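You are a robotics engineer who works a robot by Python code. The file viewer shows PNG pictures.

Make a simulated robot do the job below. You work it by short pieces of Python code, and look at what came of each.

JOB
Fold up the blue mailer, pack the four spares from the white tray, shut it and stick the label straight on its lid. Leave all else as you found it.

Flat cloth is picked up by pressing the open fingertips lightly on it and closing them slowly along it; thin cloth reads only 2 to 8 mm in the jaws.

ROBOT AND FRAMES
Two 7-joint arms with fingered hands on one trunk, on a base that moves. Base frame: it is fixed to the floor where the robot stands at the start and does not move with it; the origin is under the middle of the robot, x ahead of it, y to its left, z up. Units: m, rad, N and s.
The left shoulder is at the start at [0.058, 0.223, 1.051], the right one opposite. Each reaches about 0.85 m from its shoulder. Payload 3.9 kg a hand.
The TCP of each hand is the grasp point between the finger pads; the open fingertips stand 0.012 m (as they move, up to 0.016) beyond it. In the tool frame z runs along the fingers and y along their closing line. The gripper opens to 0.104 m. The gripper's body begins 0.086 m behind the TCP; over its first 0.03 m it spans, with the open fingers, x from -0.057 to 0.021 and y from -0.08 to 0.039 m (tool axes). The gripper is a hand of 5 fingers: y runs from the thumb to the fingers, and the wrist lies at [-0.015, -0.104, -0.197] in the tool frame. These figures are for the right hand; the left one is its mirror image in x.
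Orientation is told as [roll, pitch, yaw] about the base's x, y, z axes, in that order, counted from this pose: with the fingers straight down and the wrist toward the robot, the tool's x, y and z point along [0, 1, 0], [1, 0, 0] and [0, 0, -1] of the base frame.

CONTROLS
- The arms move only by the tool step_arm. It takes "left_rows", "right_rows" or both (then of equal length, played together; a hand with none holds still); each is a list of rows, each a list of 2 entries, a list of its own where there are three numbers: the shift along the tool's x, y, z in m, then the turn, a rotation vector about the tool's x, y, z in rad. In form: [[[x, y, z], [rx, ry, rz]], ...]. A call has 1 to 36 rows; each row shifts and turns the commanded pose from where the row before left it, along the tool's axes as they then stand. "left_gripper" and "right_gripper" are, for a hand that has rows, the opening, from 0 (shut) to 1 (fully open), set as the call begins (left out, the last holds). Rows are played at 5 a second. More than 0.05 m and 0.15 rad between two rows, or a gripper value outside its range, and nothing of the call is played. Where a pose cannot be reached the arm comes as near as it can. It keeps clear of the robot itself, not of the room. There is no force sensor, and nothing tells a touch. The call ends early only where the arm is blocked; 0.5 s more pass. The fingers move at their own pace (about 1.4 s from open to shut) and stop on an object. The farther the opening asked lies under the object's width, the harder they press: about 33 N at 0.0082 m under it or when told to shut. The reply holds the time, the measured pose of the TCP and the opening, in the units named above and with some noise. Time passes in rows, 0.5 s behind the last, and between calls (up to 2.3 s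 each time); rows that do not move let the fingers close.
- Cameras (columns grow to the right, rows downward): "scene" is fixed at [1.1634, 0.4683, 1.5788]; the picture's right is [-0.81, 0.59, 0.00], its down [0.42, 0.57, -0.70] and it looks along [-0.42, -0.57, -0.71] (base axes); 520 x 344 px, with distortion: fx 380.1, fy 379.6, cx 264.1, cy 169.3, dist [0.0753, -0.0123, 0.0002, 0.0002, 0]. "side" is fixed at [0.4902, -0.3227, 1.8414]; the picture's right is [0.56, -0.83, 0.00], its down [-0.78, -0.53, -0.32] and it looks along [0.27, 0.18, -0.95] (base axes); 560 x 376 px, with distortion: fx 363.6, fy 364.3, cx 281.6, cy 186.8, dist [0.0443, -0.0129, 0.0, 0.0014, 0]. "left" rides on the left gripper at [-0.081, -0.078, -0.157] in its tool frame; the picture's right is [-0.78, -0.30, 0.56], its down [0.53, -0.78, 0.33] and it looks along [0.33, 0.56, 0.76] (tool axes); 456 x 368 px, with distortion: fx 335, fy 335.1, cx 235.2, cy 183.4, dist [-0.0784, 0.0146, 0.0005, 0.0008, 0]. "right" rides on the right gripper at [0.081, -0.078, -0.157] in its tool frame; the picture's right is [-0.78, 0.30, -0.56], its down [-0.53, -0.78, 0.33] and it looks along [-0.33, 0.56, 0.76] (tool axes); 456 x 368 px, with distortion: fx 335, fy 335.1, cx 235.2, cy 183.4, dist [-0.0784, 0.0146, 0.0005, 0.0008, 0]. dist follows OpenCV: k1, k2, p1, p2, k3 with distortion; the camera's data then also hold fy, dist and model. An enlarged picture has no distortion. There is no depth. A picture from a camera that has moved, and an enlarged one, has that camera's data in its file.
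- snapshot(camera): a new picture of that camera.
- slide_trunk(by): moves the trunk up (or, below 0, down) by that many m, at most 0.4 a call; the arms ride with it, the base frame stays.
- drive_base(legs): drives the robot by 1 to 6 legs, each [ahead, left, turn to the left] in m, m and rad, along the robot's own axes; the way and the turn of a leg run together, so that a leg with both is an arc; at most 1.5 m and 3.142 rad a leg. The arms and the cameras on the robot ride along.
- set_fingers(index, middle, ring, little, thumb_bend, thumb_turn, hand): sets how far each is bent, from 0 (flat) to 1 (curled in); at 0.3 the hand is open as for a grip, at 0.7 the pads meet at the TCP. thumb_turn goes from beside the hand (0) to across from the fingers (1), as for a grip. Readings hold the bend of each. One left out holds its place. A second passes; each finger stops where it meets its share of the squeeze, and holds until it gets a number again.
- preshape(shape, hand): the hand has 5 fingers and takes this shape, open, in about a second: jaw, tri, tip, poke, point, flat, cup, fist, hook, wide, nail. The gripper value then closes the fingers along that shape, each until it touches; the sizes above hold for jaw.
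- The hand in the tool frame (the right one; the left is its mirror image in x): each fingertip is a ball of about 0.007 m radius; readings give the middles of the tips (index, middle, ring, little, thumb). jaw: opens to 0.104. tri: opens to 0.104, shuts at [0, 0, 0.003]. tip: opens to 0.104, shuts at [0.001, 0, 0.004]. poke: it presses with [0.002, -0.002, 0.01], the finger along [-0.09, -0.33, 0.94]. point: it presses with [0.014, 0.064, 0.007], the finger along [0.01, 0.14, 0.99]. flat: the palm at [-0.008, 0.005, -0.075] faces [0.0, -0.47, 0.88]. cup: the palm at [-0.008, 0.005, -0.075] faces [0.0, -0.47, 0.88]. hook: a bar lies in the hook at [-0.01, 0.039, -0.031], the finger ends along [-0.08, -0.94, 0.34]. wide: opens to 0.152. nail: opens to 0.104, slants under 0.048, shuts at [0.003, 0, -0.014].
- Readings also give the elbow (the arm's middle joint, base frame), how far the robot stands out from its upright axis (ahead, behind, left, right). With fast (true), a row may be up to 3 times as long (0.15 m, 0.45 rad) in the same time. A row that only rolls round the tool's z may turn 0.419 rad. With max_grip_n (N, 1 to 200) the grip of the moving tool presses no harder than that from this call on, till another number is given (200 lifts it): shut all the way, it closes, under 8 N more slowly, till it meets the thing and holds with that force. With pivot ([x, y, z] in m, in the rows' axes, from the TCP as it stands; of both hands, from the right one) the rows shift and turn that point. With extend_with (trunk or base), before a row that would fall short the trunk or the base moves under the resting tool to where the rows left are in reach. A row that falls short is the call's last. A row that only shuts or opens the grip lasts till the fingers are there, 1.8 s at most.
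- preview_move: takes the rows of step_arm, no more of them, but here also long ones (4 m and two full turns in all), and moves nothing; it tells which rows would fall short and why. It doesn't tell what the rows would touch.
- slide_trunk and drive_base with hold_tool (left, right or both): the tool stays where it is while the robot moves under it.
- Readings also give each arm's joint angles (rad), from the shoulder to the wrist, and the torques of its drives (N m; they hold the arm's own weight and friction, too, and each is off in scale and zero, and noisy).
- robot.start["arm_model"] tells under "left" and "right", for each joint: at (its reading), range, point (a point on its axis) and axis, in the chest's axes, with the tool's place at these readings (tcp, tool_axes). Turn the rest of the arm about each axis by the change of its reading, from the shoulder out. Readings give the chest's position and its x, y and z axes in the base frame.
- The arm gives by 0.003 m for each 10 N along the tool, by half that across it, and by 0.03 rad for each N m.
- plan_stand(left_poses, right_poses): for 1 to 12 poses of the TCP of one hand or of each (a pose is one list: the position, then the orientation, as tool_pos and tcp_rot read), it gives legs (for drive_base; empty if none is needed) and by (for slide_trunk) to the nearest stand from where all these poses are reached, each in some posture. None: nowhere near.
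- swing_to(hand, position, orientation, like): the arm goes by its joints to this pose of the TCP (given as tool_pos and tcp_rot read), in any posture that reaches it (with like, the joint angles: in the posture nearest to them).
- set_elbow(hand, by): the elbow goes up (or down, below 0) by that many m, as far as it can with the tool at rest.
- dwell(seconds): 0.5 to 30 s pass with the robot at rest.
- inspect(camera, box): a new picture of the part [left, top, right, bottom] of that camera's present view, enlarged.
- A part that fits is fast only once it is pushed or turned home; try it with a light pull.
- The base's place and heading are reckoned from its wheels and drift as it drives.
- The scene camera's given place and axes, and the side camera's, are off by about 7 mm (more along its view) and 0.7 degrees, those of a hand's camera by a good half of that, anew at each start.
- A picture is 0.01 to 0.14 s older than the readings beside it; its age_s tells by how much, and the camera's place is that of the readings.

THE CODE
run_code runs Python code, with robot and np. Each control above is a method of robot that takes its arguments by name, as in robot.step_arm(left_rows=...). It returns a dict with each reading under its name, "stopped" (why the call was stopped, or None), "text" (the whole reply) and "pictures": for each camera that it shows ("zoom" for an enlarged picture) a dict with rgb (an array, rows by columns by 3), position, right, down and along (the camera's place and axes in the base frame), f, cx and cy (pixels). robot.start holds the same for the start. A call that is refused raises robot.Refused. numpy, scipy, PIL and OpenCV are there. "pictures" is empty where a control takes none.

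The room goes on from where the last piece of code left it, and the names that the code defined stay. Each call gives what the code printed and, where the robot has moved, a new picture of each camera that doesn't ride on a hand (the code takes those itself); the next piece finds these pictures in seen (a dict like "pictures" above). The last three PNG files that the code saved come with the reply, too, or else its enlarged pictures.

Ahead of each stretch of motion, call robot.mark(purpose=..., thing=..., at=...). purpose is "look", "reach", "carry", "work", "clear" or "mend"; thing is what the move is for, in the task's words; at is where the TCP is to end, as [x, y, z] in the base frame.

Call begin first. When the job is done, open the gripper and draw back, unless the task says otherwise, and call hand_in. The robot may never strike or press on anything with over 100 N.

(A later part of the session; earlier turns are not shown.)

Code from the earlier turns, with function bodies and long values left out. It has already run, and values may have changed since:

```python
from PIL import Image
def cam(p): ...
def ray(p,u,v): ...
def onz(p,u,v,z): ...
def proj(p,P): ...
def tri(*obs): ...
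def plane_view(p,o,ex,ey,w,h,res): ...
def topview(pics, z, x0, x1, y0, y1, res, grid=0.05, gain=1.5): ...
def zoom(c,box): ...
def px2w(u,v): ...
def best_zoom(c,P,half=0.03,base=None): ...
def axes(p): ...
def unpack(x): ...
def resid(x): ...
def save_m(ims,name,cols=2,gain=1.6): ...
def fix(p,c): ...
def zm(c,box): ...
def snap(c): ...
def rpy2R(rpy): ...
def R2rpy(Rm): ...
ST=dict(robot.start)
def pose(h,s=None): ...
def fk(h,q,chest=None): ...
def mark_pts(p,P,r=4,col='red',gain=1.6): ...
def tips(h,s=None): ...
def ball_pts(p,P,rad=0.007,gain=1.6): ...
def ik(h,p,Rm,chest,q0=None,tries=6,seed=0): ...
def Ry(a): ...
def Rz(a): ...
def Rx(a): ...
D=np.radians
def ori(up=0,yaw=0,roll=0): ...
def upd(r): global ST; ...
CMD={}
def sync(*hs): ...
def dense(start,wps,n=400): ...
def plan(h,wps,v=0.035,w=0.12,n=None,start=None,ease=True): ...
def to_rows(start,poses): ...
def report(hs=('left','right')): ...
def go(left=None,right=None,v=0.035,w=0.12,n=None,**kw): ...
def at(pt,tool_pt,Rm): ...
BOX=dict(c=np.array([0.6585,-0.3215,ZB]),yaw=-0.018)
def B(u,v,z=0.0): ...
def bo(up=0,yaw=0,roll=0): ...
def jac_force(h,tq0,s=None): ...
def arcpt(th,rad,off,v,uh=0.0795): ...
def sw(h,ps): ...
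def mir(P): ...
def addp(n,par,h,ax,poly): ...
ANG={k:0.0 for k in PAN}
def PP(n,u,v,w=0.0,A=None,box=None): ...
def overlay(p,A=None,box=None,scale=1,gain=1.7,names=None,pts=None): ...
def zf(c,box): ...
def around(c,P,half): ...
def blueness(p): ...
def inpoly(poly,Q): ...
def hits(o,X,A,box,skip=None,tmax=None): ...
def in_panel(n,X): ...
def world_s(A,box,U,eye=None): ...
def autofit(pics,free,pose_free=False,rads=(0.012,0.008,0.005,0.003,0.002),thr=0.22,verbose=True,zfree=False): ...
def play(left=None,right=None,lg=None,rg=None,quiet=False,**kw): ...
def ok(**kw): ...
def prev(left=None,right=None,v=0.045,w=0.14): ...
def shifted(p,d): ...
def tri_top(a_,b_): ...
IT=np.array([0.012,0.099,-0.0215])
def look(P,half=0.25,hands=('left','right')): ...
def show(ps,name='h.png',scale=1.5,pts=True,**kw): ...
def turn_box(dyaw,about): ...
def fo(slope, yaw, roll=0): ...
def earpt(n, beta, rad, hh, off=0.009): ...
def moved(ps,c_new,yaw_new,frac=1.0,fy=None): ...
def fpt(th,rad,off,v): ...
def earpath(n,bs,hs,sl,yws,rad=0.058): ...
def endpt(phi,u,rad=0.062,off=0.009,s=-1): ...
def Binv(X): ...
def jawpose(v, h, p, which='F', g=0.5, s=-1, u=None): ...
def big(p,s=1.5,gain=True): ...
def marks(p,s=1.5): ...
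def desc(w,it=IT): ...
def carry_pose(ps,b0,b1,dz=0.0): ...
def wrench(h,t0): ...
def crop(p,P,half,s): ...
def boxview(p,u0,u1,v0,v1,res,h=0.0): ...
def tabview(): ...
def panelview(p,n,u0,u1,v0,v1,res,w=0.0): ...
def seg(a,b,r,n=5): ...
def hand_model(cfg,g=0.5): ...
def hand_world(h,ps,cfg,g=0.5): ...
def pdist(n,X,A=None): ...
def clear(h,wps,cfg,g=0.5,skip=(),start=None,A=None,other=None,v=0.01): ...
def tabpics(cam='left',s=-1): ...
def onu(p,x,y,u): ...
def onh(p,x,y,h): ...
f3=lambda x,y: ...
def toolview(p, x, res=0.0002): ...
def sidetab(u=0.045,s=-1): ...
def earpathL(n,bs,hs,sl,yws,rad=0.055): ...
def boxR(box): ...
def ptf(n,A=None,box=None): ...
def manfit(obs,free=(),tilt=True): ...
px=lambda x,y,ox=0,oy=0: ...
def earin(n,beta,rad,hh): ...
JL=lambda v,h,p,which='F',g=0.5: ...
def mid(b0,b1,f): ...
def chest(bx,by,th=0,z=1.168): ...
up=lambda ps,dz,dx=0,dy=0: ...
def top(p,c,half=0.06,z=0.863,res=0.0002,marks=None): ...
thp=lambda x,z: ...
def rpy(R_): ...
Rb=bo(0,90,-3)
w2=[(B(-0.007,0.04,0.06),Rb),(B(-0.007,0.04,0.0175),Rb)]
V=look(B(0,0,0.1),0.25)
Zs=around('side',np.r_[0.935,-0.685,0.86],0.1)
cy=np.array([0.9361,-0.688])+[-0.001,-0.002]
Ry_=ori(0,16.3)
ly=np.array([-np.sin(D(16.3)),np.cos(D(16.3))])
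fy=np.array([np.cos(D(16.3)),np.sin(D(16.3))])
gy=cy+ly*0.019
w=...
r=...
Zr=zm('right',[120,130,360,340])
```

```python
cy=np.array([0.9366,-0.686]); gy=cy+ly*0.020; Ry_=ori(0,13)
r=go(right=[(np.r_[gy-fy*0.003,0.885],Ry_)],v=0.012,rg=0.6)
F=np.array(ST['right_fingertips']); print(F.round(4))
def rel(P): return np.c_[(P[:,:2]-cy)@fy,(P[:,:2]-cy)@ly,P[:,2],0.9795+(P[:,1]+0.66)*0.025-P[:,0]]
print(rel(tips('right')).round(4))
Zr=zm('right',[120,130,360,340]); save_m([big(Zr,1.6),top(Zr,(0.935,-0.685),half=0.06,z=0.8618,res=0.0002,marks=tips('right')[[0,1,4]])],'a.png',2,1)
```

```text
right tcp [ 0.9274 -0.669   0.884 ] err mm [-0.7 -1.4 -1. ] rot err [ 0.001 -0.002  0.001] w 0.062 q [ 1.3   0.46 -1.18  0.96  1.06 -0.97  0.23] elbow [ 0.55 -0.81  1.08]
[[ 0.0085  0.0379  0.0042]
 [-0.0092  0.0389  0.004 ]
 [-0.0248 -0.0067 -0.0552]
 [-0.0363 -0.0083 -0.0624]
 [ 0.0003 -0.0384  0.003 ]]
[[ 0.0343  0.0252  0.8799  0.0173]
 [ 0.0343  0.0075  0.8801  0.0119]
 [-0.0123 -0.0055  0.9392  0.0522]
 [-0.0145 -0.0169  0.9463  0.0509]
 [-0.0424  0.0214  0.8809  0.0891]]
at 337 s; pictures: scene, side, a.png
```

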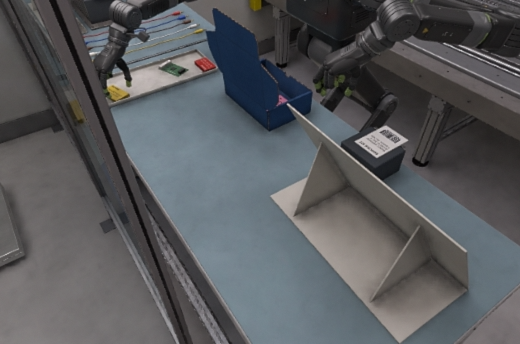

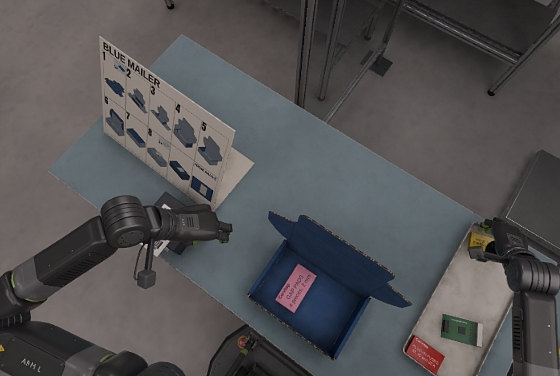

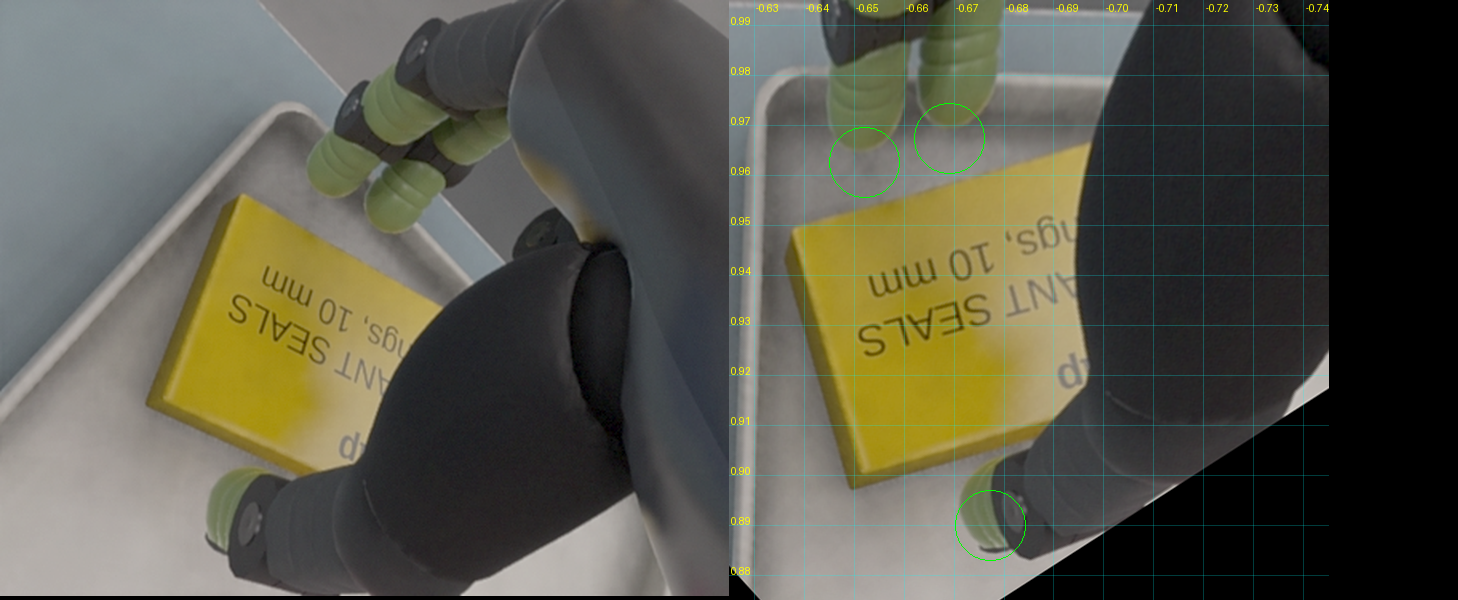

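```python
p=CMD['right'][0].copy(); p[:2]+=ly*0.002; p[2]=0.8638
r=go(right=[(p,Ry_)],v=0.007); print(rel(tips('right')).round(4))
if pose('right')[0][2]<0.8665:
    r=play(right=[CMD['right']],rg=0.3,max_grip_n=12); print(rel(tips('right')).round(4))
Zr=zm('right',[120,130,360,340]); save_m([big(Zr,1.6),big(around('scene',np.r_[cy,0.86],0.06),1.5)],'a.png',2,1)
```

```text
right tcp [ 0.9263 -0.6674  0.8659] err mm [-1.2 -1.7  2.1] rot err [ 0.002 -0.004  0.003] w 0.0616 q [ 1.27  0.45 -1.18  0.93  1.05 -0.93  0.22] elbow [ 0.54 -0.81  1.07]
[[ 0.0337  0.0272  0.8619  0.0185]
 [ 0.0325  0.0097  0.8615  0.0142]
 [-0.0129 -0.0037  0.921   0.0534]
 [-0.0152 -0.0151  0.9282  0.0521]
 [-0.043   0.0231  0.8627  0.0902]]
right tcp [ 0.9263 -0.6671  0.8664] err mm [-1.2 -1.4  2.6] rot err [ 0.001 -0.002  0.003] w 0.0496 q [ 1.27  0.45 -1.18  0.93  1.05 -0.93  0.22] elbow [ 0.54 -0.81  1.07]
[[ 0.0257  0.0287  0.8624  0.0265]
 [ 0.0251  0.0101  0.8624  0.0214]
 [-0.0127 -0.0034  0.9216  0.0533]
 [-0.015  -0.0148  0.9287  0.052 ]
 [-0.0397  0.0231  0.8629  0.0871]]
at 339 s; pictures: scene, side, a.png
```

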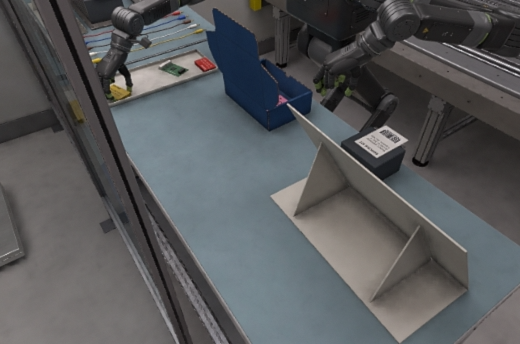

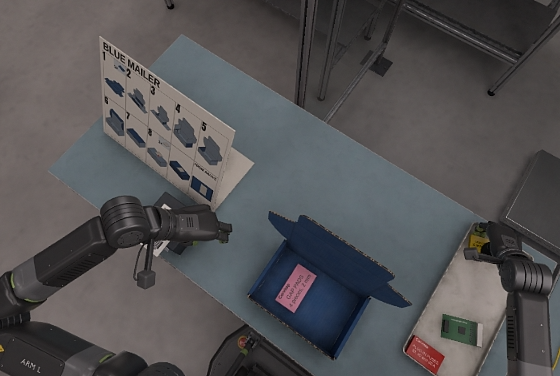

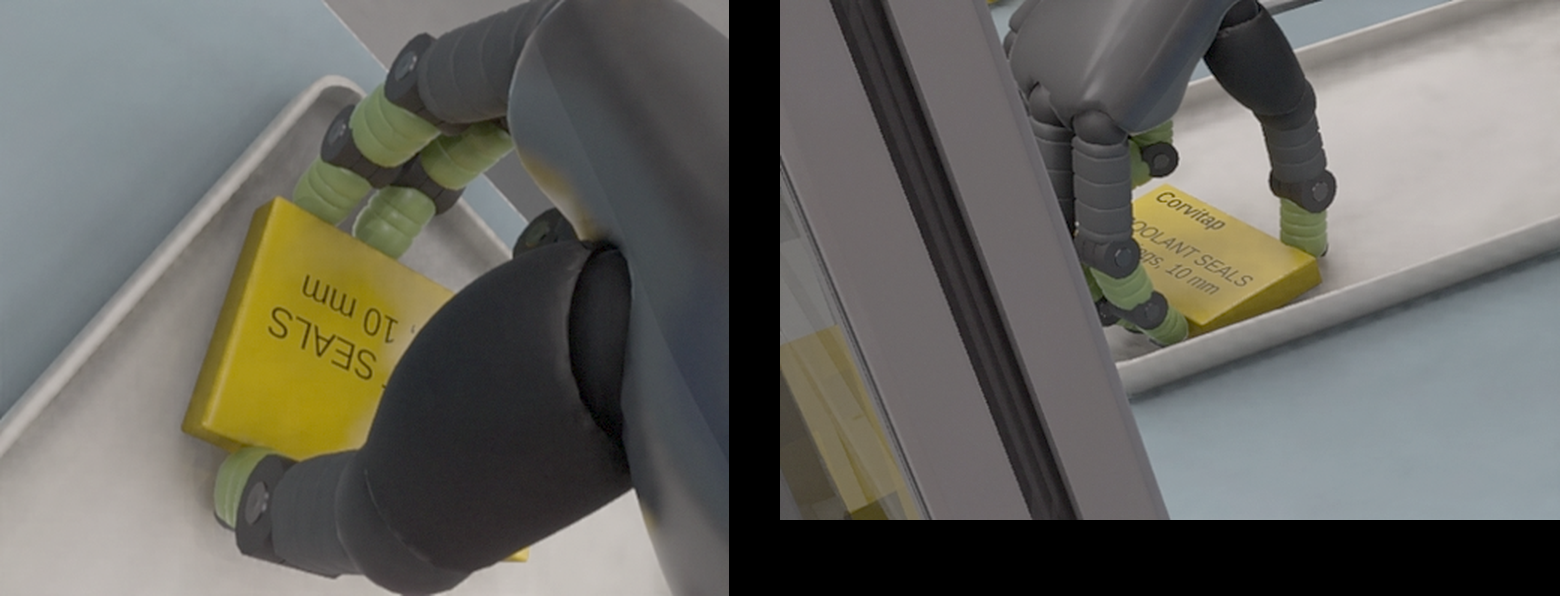

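```python
robot.mark(purpose='carry',thing='yellow carton of coolant seals into the mailer',at=[0.54,-0.325,0.878])
r=go(right=[up(CMD['right'],0.035,-0.01,0.0)],v=0.01); print(np.round(ST['right_fingertips'],4))
Zr=snap('right'); Zc=around('scene',np.r_[cy,0.89],0.06); Zs=around('side',np.r_[cy,0.89],0.06); save_m([big(Zr,1.5),big(Zc,1.5),big(Zs,1.4)],'a.png',2,1)
```

```text
right tcp [ 0.9162 -0.6671  0.8985] err mm [-1.3 -1.4 -0.3] rot err [ 0.001 -0.002  0.001] w 0.0459 q [ 1.3   0.51 -1.16  1.05  1.04 -1.02  0.28] elbow [ 0.54 -0.82  1.08]
[[ 0.0089  0.028   0.0045]
 [-0.0091  0.0286  0.0047]
 [-0.0247 -0.0043 -0.0656]
 [-0.037  -0.0061 -0.0704]
 [ 0.0001 -0.0331  0.0036]]
at 341 s; pictures: scene, side, a.png
```

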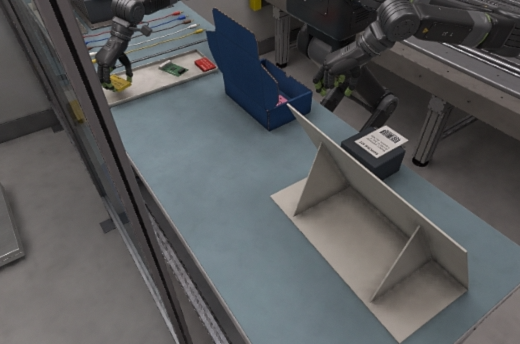

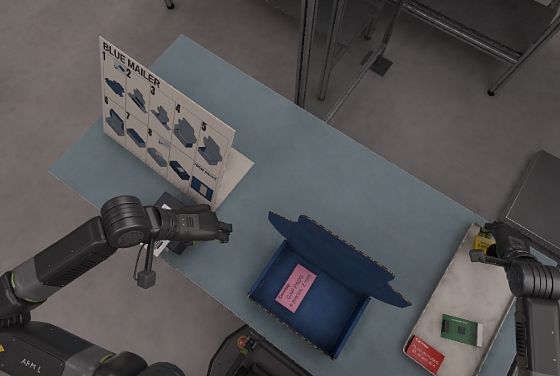

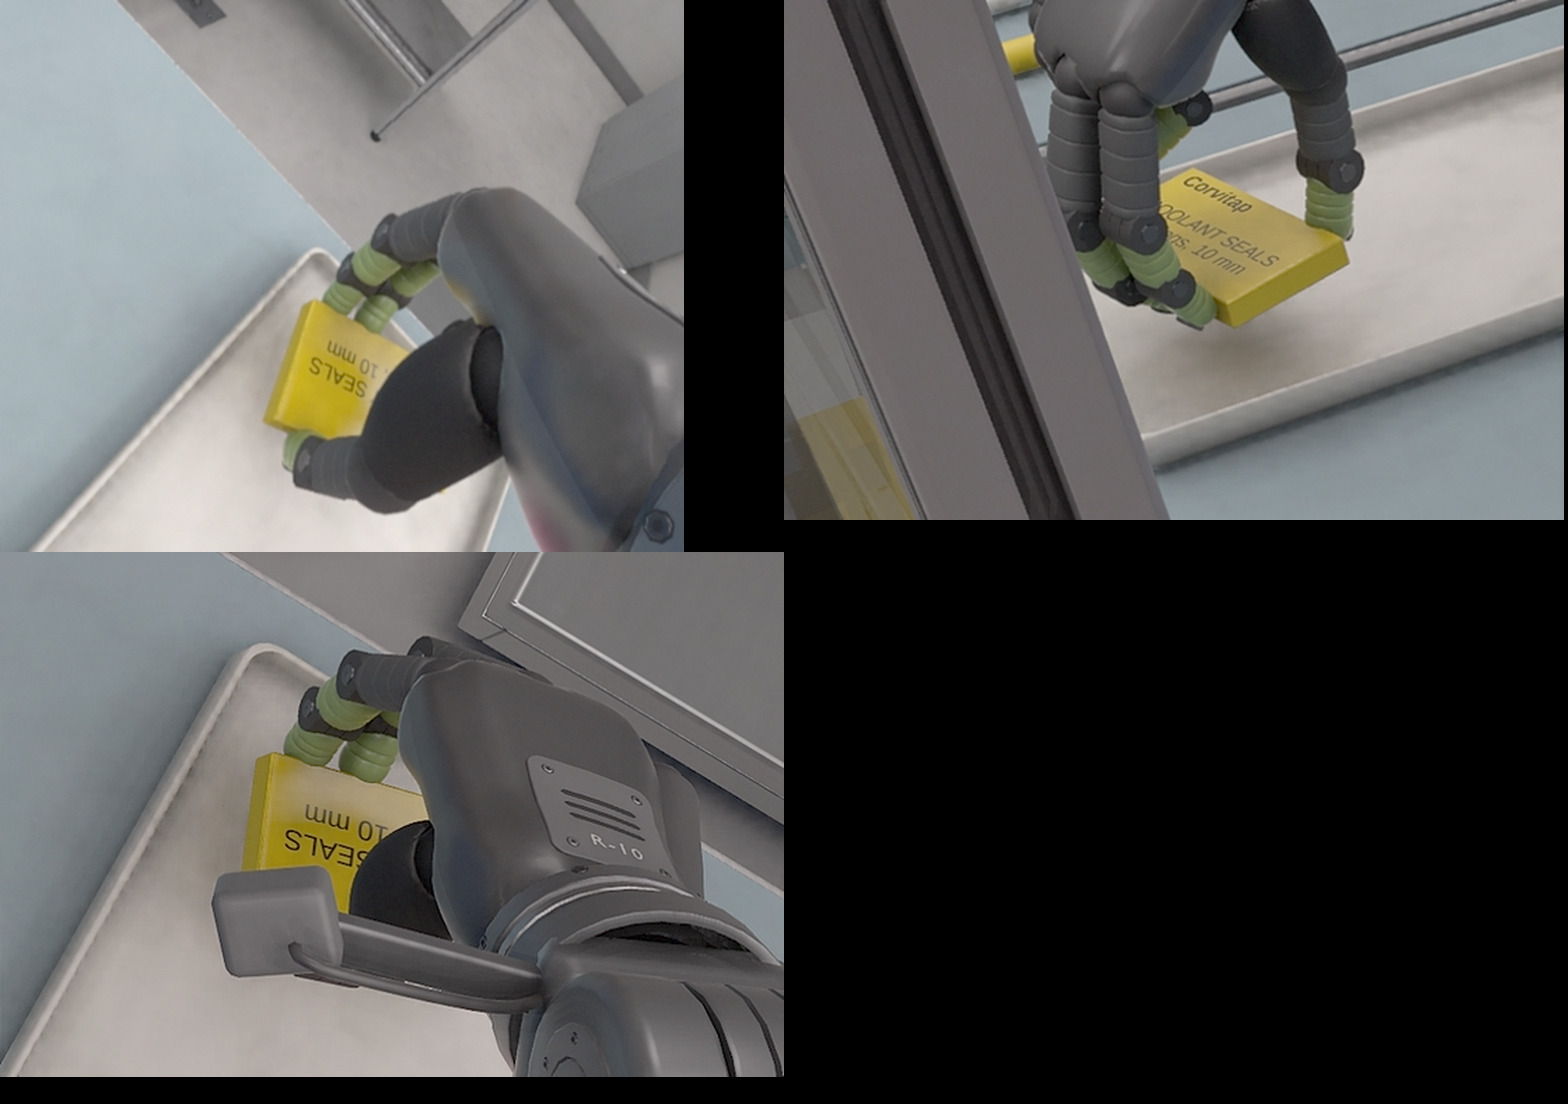

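```python
FL=tri((Zr,322/1.5,302/1.5),(Zc,(1228-784)/1.5,300/1.5)); NL=tri((Zr,283/1.5,425/1.5),(Zc,(1343-784)/1.5,237/1.5)); print(FL,NL)
o,d=ray(Zc,(1180-784)/1.5,168/1.5)
ts=np.linspace(0.8,1.8,20001); P=o+ts[:,None]*d; e=(FL[0]-NL[0]); e/=np.linalg.norm(e)
err=np.abs((P-NL[0])@e)+np.abs(np.linalg.norm(P-NL[0],axis=1)-0.084); NR=P[err.argmin()]; print(NR,err.min())
p_,R_=pose('right'); print('tool',[(R_.T@(X-p_)).round(4) for X in(FL[0],NL[0],NR)])
Zs=around('side',B(0,0,0),0.16); Image.fromarray(top(Zs,B(0,0)[:2],half=0.13,z=0.8615,res=0.0004)).save('a.png')
```

```text
(array([ 0.93142416, -0.64363324,  0.89685489]), [0.001, 0.001]) (array([ 0.88311768, -0.65941394,  0.89570546]), [0.0008, 0.0008])
[ 0.91292605 -0.73793906  0.89599144] 0.003962949198738493
tool [array([0.0194, 0.0201, 0.0017]), array([ 0.015 , -0.0305,  0.0027]), array([-0.0683, -0.0192,  0.0024])]
at 341 s; pictures: a.png
```

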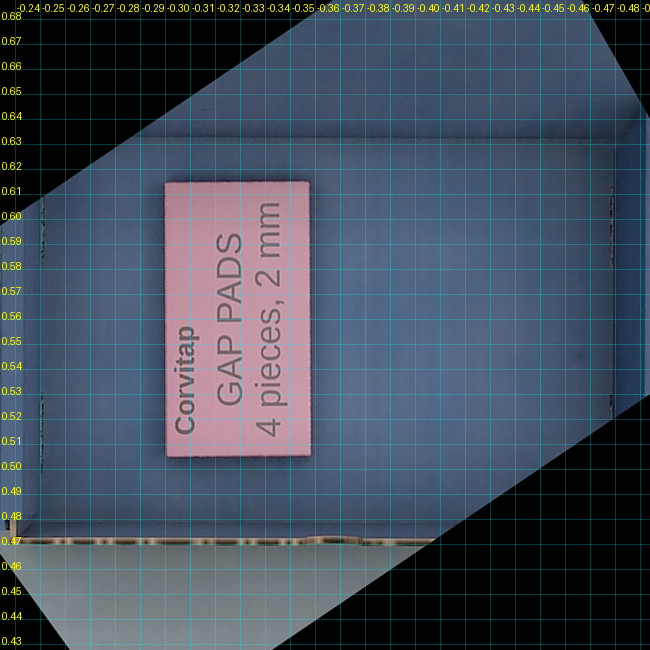

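```python
Rb=bo(0,85,-1.5); tgt=np.array([0.560,-0.327,0.0]); pT=tgt-Rb@np.array([-0.024,-0.002,0]); pT[2]=0.8785
w=[(np.array([0.78,-0.69,0.93]),ori(0,35)),(np.array([0.60,-0.665,0.955]),ori(0,68)),(np.array([0.535,-0.56,0.968]),Rb),(np.array([pT[0],-0.39,0.968]),Rb),(np.array([pT[0],pT[1]-0.004,0.95]),Rb),(pT+[0,0,0.03],Rb)]
print(pT,clear('right',w+[(pT,Rb)],'jaw',0.6))
if ok(right=w+[(pT,Rb)]):
    r=go(right=w,v=0.03,w=0.1); print(np.round(ST['right_fingertips'],4)[[0,1,4]])
    if not r['bad'] and ST['right_width']>0.042: r=go(right=[(pT,Rb)],v=0.012)
save_m([big(snap('right'),1.6),big(snap('left'),1.6)],'a.png',2,1)
```

```text
[ 0.53629973 -0.32276887  0.8785    ] {'inL': ('0.0119', 'fing', '76')}
preview(19): ['every row is in reach']
right tcp [ 0.5346 -0.3229  0.908 ] err mm [-1.7 -0.1 -0.5] rot err [0.002 0.003 0.001] w 0.0461 q [ 1.23  0.19 -1.4   1.99  1.07 -1.17  0.24] elbow [ 0.56 -0.73  1.05]
[[ 0.0089  0.028   0.0045]
 [-0.0091  0.0286  0.0047]
 [ 0.0001 -0.0331  0.0036]]
right tcp [ 0.5357 -0.3229  0.8789] err mm [-0.6 -0.1  0.4] rot err [0.004 0.003 0.001] w 0.0461 q [ 1.17  0.2  -1.44  1.96  1.02 -1.13  0.22] elbow [ 0.55 -0.73  1.03]
at 349 s; pictures: scene, side, a.png
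```

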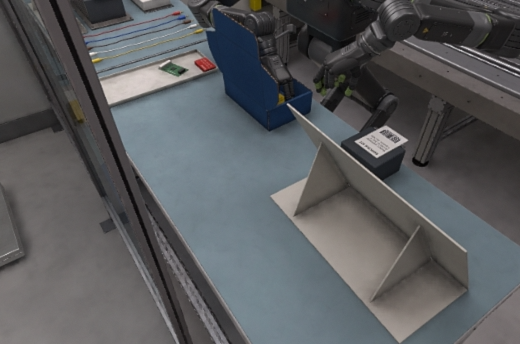

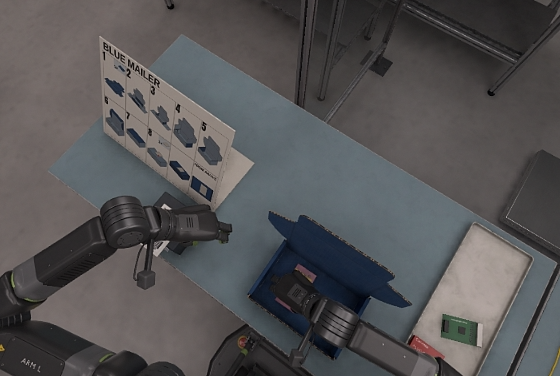

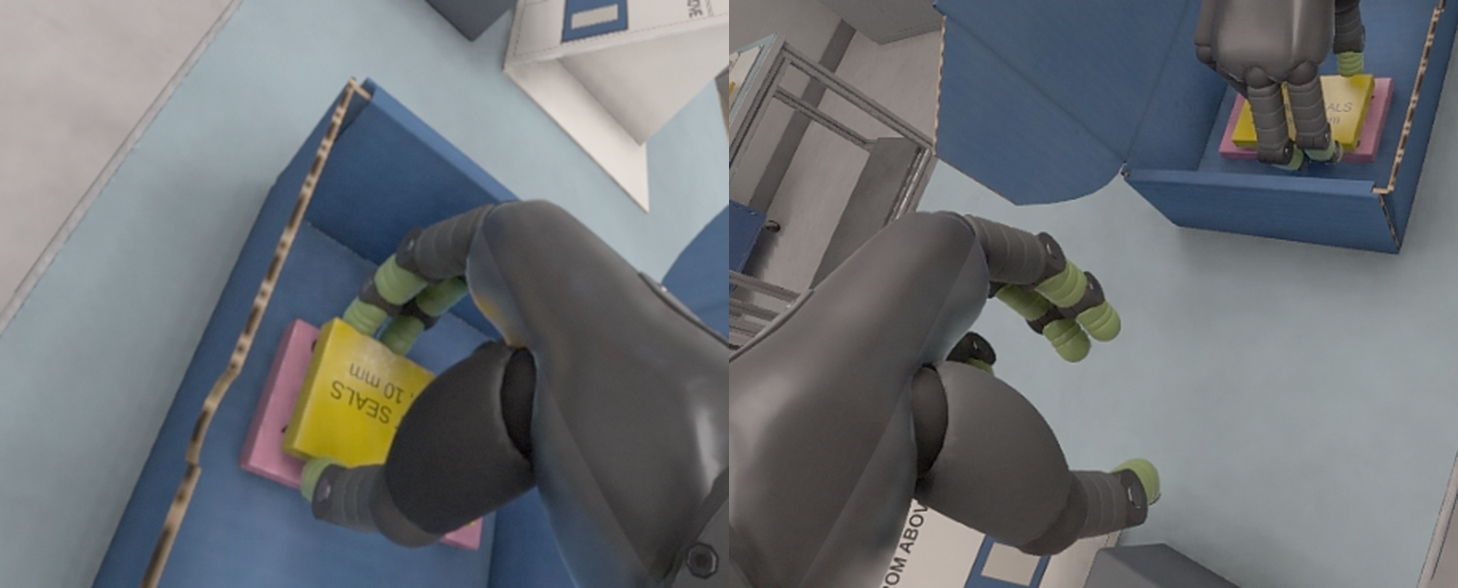

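```python
robot.mark(purpose='clear',thing='yellow carton of coolant seals',at=list(pT+[0,0,0.08]))
r=play(right=[CMD['right']],rg=0.62)
Rf=fo(55,88.5); hov=at(np.array([0.607,-0.625,0.90]),IT,Rf); print(hov[0],sw('right',hov))
w=[(pT+[0,0,0.04],Rb),(np.array([pT[0],-0.35,0.965]),Rb),(np.array([0.54,-0.52,0.965]),Rb),(np.array([0.58,-0.66,0.95]),ori(-6,88)),hov]
print(clear('right',w,'jaw',0.62))
robot.mark(purpose='reach',thing='red carton of plug-in fuses (spare)',at=list(hov[0]))
if ok(right=w):
    r=go(right=w,v=0.038,w=0.1)
    if not r['bad']:
        r=upd(robot.set_fingers(index=0,middle=1,ring=1,little=1,thumb_bend=0,thumb_turn=0,hand='right')); print(np.round(ST['right_fingertips'],4),tips('right').round(4))
Lr=snap('right'); Zc=around('scene',np.array([0.61,-0.66,0.87]),0.07)
save_m([big(Lr,1.6),top(Lr,(0.61,-0.67),half=0.06,z=0.864,res=0.0002,marks=tips('right')[:1]),big(Zc,1.5),big(snap('left'),1.5)],'a.png',2,1)
```

```text
right tcp [ 0.5359 -0.3228  0.879 ] err mm [-0.4 -0.   0.5] rot err [0.004 0.003 0.001] w 0.0642 q [ 1.17  0.2  -1.44  1.96  1.02 -1.13  0.22] elbow [ 0.55 -0.73  1.03]
[ 0.61571247 -0.72659627  0.90308891] 0.389704472179037
{}
preview(13): ['every row is in reach']
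right tcp [ 0.6154 -0.7258  0.9025] err mm [-0.3  0.8 -0.6] rot err [ 0.004 -0.002  0.   ] w 0.064 q [ 1.15  1.14 -1.14  1.94  1.69 -1.36 -0.82] elbow [ 0.39 -0.97  1.1 ]
[[ 0.0104  0.0822 -0.011 ]
 [-0.0099 -0.0013 -0.0116]
 [-0.0256 -0.0098 -0.0631]
 [-0.0357 -0.0085 -0.0673]
 [ 0.0297 -0.0792 -0.0115]] [[ 0.6079 -0.6428  0.8939]
 [ 0.6255 -0.7244  0.9144]
 [ 0.6412 -0.7209  0.9665]
 [ 0.6514 -0.719   0.9703]
 [ 0.5835 -0.7988  0.9327]]
at 356 s; pictures: scene, side, a.png
```

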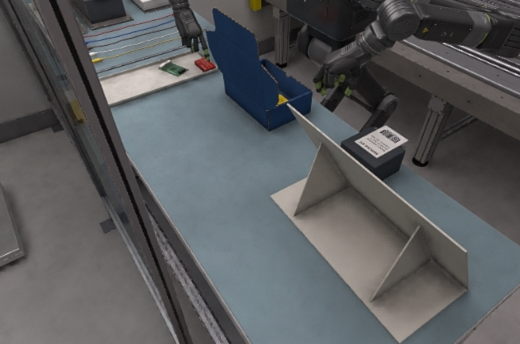

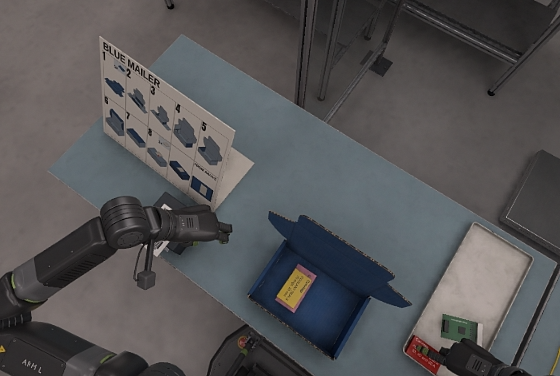

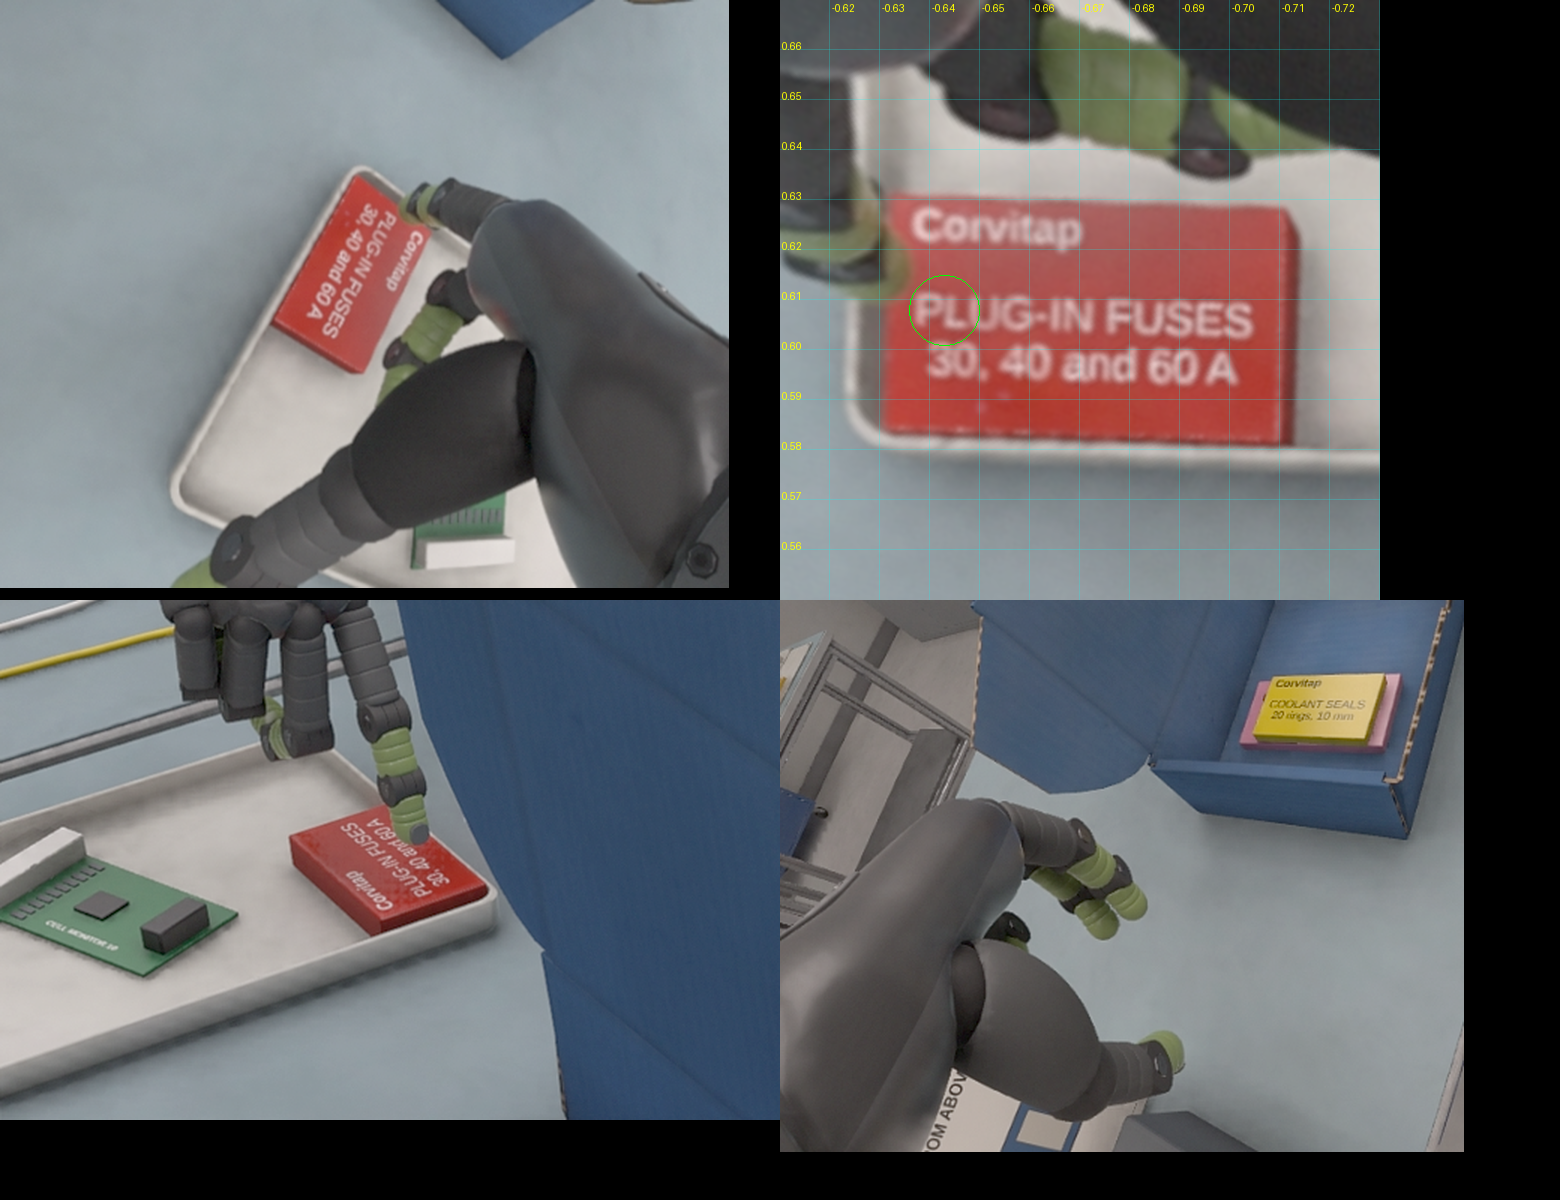

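```python
r=upd(robot.snapshot(camera='right')); print(np.round(ST['right_fingertips'],4),ST['right_bend'],ST['time'])
```

```text
[[ 0.0104  0.0822 -0.011 ]
 [-0.0099 -0.0013 -0.0116]
 [-0.0256 -0.0098 -0.0631]
 [-0.0357 -0.0085 -0.0673]
 [ 0.0297 -0.0792 -0.0115]] [0.13, 0.76, 1.0, 1.0, 0.02, 0.78] 356.2
at 356 s; pictures: none, as the robot has not moved
```

```python
ip=lambda y,z,x=0.606:at(np.array([x+(y+0.628)*0.026,y,z]),IT,Rf)
r=go(right=[ip(-0.6275,0.879)],n=7); print(np.round(ST['right_fingertips'],4),ST['right_bend'],tips('right').round(4))
Lr=zm('right',[190,70,340,190]); Zc=around('scene',np.array([0.61,-0.64,0.87]),0.04)
save_m([big(Lr,1.6),big(Zc,1.5)],'a.png',2,1)
```

```text
right tcp [ 0.6144 -0.7294  0.8828] err mm [-0.3 -0.3  0.7] rot err [ 0.004 -0.004  0.001] w 0.1608 q [ 1.11  1.15 -1.16  1.94  1.66 -1.31 -0.84] elbow [ 0.39 -0.97  1.1 ]
[[ 0.011   0.0916 -0.0194]
 [-0.01   -0.0193 -0.0408]
 [-0.0256 -0.0098 -0.0631]
 [-0.0357 -0.0085 -0.0673]
 [ 0.0669 -0.0749 -0.0282]] [0.03, 0.91, 1.0, 1.0, 0.02, 0.54] [[ 0.6064 -0.6355  0.8798]
 [ 0.6239 -0.7388  0.9271]
 [ 0.6399 -0.7247  0.9465]
 [ 0.6501 -0.7228  0.9503]
 [ 0.5453 -0.7933  0.9277]]
at 358 s; pictures: scene, side, a.png
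```

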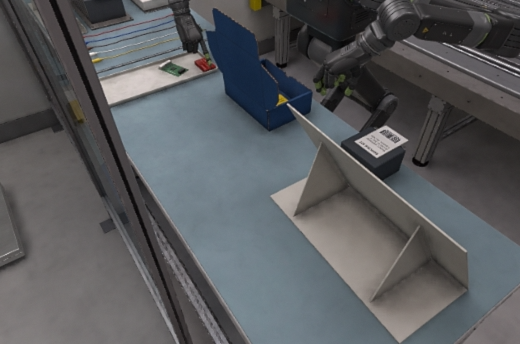

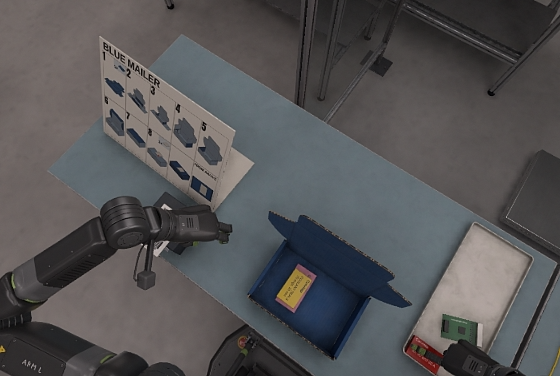

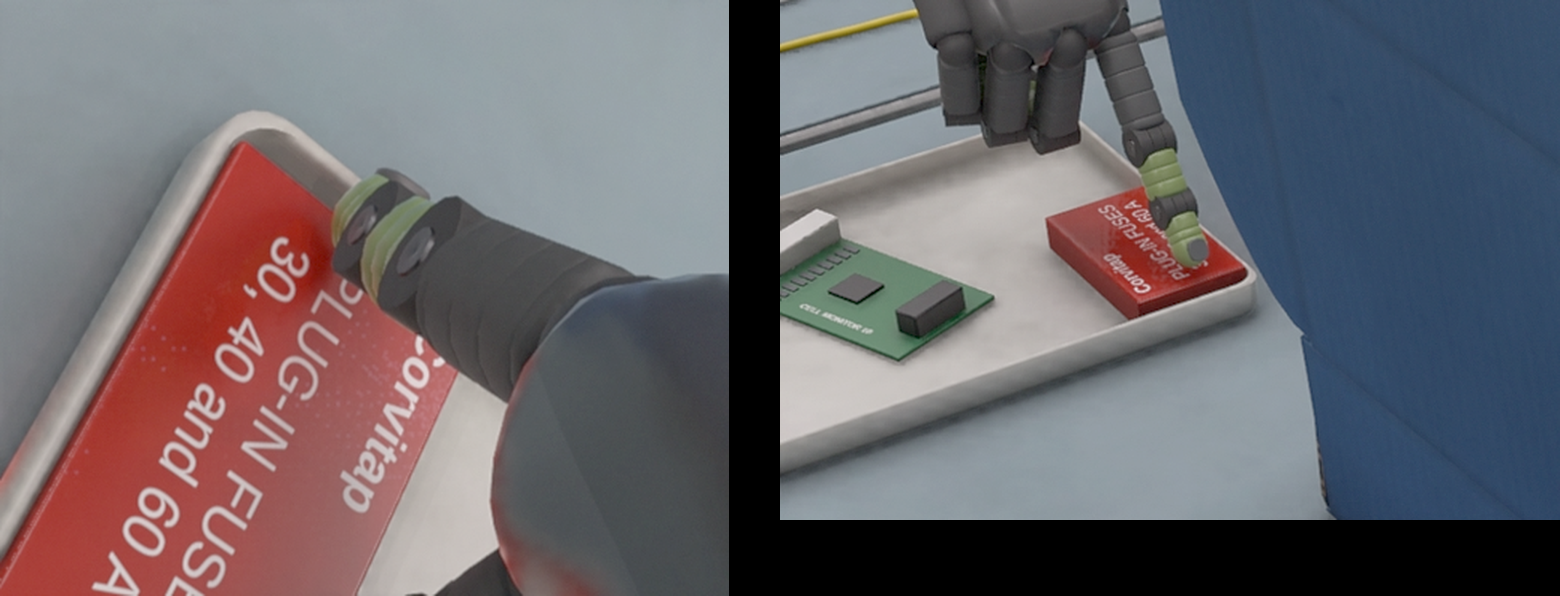

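```python
ITc=np.array([0.0115,0.095,-0.0205])
ip=lambda y,z,x=0.606:at(np.array([x+(y+0.628)*0.026,y,z]),ITc,Rf)
r=go(right=[ip(-0.6275,0.874)],n=3); print(np.round(ST['right_fingertips'],4)[0],ST['right_bend'],tips('right').round(4)[0])
```

```text
right tcp [ 0.6127 -0.726   0.8782] err mm [-1.7 -1.   1.1] rot err [ 0.004 -0.002  0.   ] w 0.1637 q [ 1.1   1.14 -1.16  1.94  1.65 -1.3  -0.83] elbow [ 0.39 -0.97  1.1 ]
[ 0.0114  0.0927 -0.0211] [0.02, 0.95, 1.0, 1.0, 0.04, 0.4] [ 0.6044 -0.6306  0.8766]
at 359 s; pictures: scene, side
```

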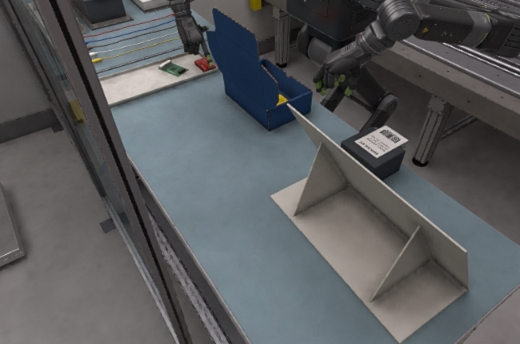

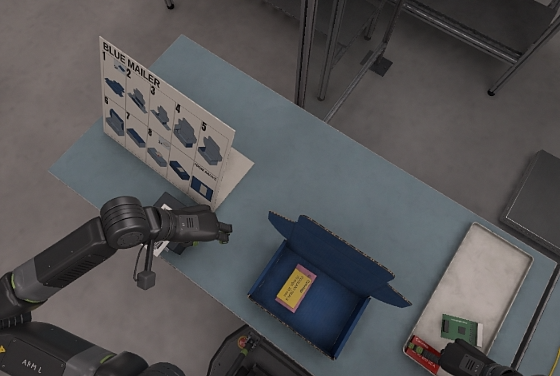

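```python
ITc=np.array([0.0114,0.093,-0.0211])
robot.mark(purpose='work',thing='red carton: slide it out of the tray corner',at=list(ip(-0.655,0.8675)[0]))
r=go(right=[ip(-0.6275,0.8675)],n=3); print(np.round(ST['right_fingertips'],4)[0],tips('right').round(4)[0])
r=go(right=[ip(-0.655,0.8672)],v=0.006); print(np.round(ST['right_fingertips'],4)[0],tips('right').round(4)[0])
Lr=snap('right'); Zc=around('scene',np.array([0.61,-0.66,0.87]),0.06)
save_m([top(Lr,(0.61,-0.68),half=0.07,z=0.864,res=0.0002,marks=tips('right')[:1]),big(Zc,1.5)],'a.png',2,1)
```

```text
right tcp [ 0.6136 -0.724   0.8725] err mm [-0.7 -0.8  3. ] rot err [ 0.016 -0.001  0.001] w 0.1655 q [ 1.08  1.14 -1.16  1.93  1.65 -1.28 -0.84] elbow [ 0.39 -0.97  1.09]
[ 0.0125  0.0955 -0.0219] [ 0.6042 -0.6257  0.8722]
right tcp [ 0.6133 -0.7508  0.8701] err mm [-0.3 -0.1  0.9] rot err [-0.002  0.001 -0.002] w 0.1702 q [ 1.07  1.19 -1.15  1.91  1.67 -1.29 -0.92] elbow [ 0.38 -0.98  1.1 ]
[ 0.013   0.102  -0.0319] [ 0.6039 -0.6437  0.8762]
at 362 s; pictures: scene, side, a.png
```

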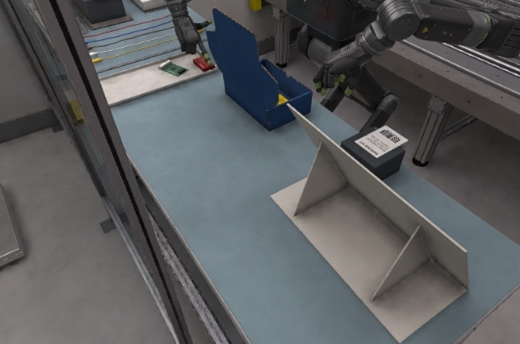

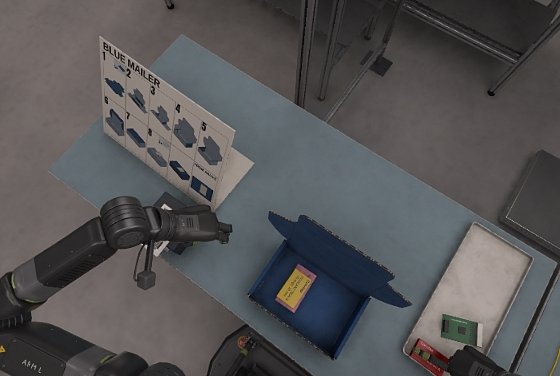

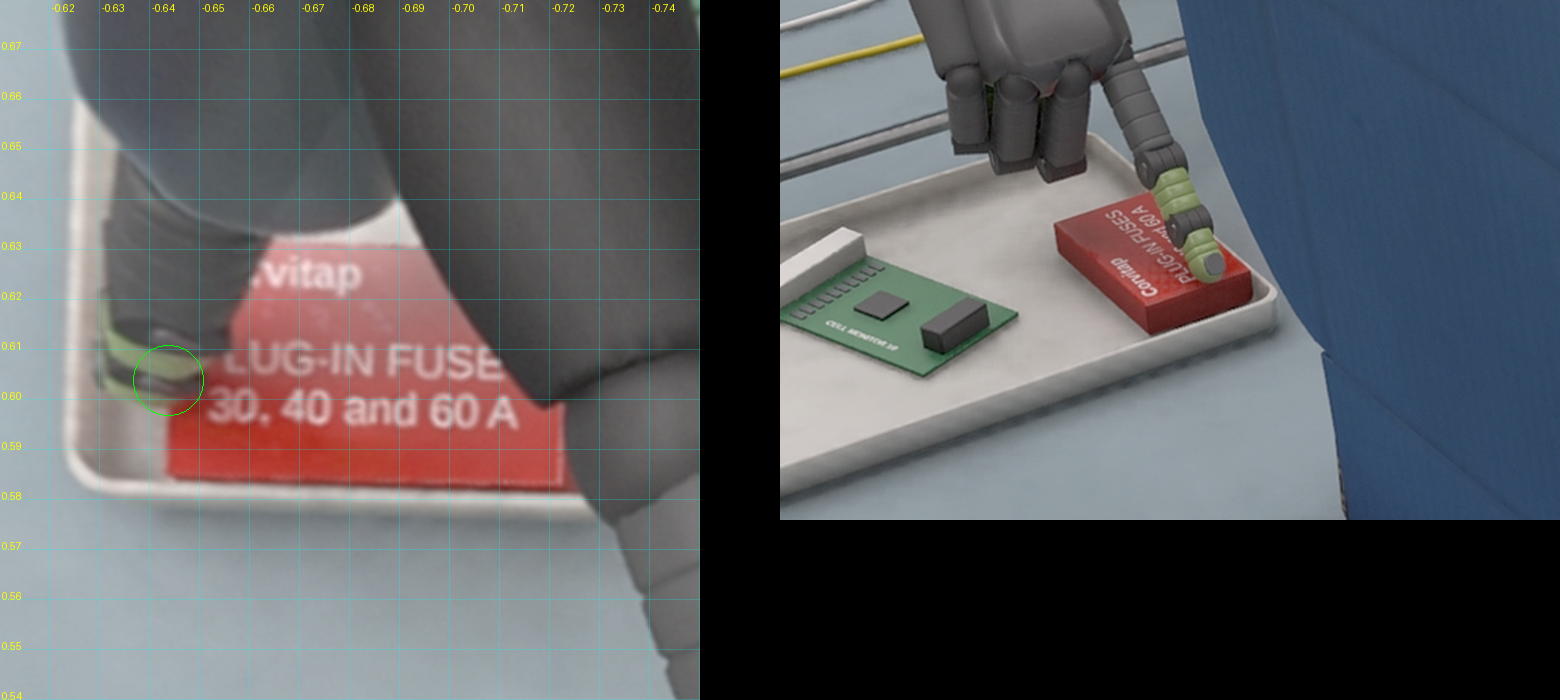

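```python
ITc=np.array(ST['right_fingertips'][0])
r=go(right=[ip(-0.635,0.875),ip(-0.635,0.8655),ip(-0.649,0.8645)],v=0.005); print(np.round(ST['right_fingertips'],4)[0],tips('right').round(4)[0])
Lr=snap('right'); Zc=around('scene',np.array([0.61,-0.66,0.87]),0.06)
save_m([top(Lr,(0.61,-0.68),half=0.07,z=0.864,res=0.0002,marks=tips('right')[:1]),big(Zc,1.5)],'a.png',2,1)
```

```text
right tcp [ 0.6135 -0.7535  0.8611] err mm [-1.5  2.6  2.9] rot err [ 0.025 -0.004 -0.002] w 0.1695 q [ 1.06  1.19 -1.17  1.87  1.69 -1.25 -0.96] elbow [ 0.38 -0.98  1.1 ]
[ 0.014   0.1025 -0.035 ] [ 0.6031 -0.6454  0.873 ]
at 365 s; pictures: scene, side, a.png
```

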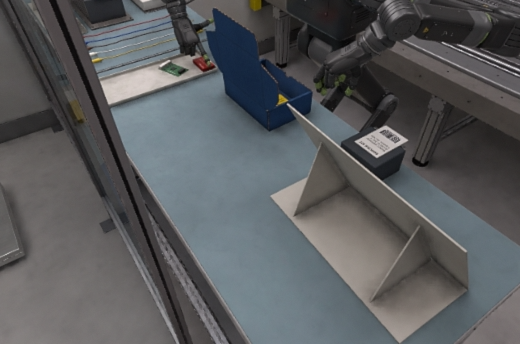

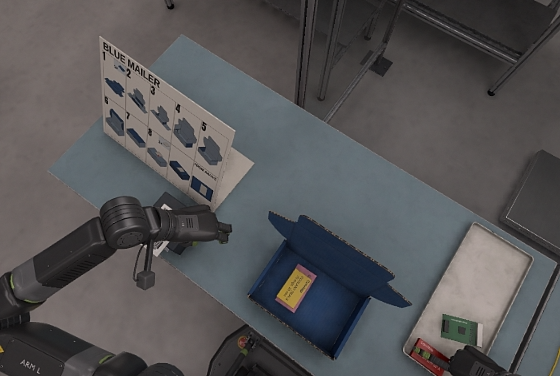

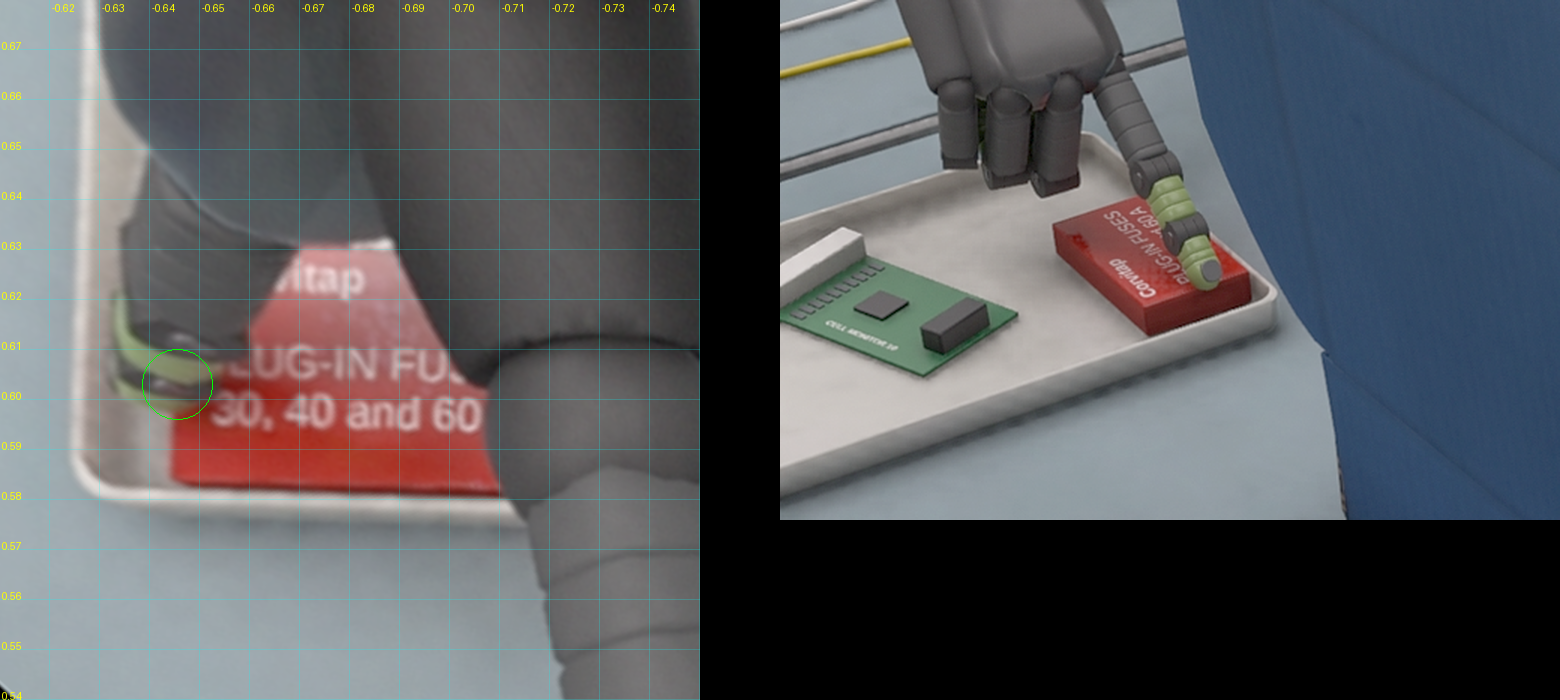

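```python
Rg=ori(0,88.5); cr=np.array([0.6065,-0.683])
w=[up(CMD['right'],0.02,0,0.002),(np.array([0.6065,-0.70,0.91]),ori(-5,88.5)),(np.array([0.6065,-0.690,0.908]),Rg)]
robot.mark(purpose='reach',thing='red carton of plug-in fuses (spare)',at=[0.6065,-0.693,0.864])
r=go(right=w,v=0.015,w=0.08)
r=upd(robot.preshape(shape='tri',hand='right')); print(np.round(ST['right_fingertips'],4),ST['right_bend'])
r=go(right=[(np.array([0.6065,-0.690,0.888]),Rg)],n=5,rg=0.92); print(np.round(ST['right_fingertips'],4),ST['right_bend'],tips('right').round(4))
Lr=snap('right'); Zc=around('scene',np.array([0.61,-0.66,0.87]),0.06)
save_m([top(Lr,(0.61,-0.68),half=0.07,z=0.865,res=0.0002,marks=tips('right')[[0,1,4]]),big(Zc,1.5)],'a.png',2,1)
```

```text
right tcp [ 0.6044 -0.6921  0.9081] err mm [-2.1 -2.1  0.1] rot err [-0.002  0.002  0.003] w 0.1677 q [ 1.05  1.19 -1.08  1.96  1.87 -1.19 -0.93] elbow [ 0.38 -0.98  1.1 ]
[[ 0.0088  0.0588  0.0023]
 [-0.0076  0.0579  0.0038]
 [-0.0237 -0.0066 -0.0547]
 [-0.0354 -0.0082 -0.0623]
 [ 0.0013 -0.0594  0.0014]] [0.3, 0.31, 0.95, 0.96, 0.34, 0.96]
right tcp [ 0.6047 -0.6906  0.8877] err mm [-1.8 -0.6 -0.3] rot err [-0.004  0.002  0.003] w 0.0929 q [ 1.01  1.18 -1.09  1.94  1.84 -1.16 -0.96] elbow [ 0.38 -0.98  1.09]
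[[ 0.0092  0.0555  0.0037]
 [-0.0086  0.0548  0.0041]
 [-0.0247 -0.0072 -0.0549]
 [-0.0354 -0.0082 -0.0623]
 [ 0.0004 -0.0565  0.0026]] [0.33, 0.33, 0.95, 0.96, 0.35, 0.98] [[ 0.5968 -0.6349  0.8838]
 [ 0.6145 -0.636   0.8834]
 [ 0.6293 -0.6981  0.9426]
 [ 0.64   -0.6994  0.95  ]
 [ 0.603  -0.7471  0.8853]]
at 369 s; pictures: scene, side, a.png
```

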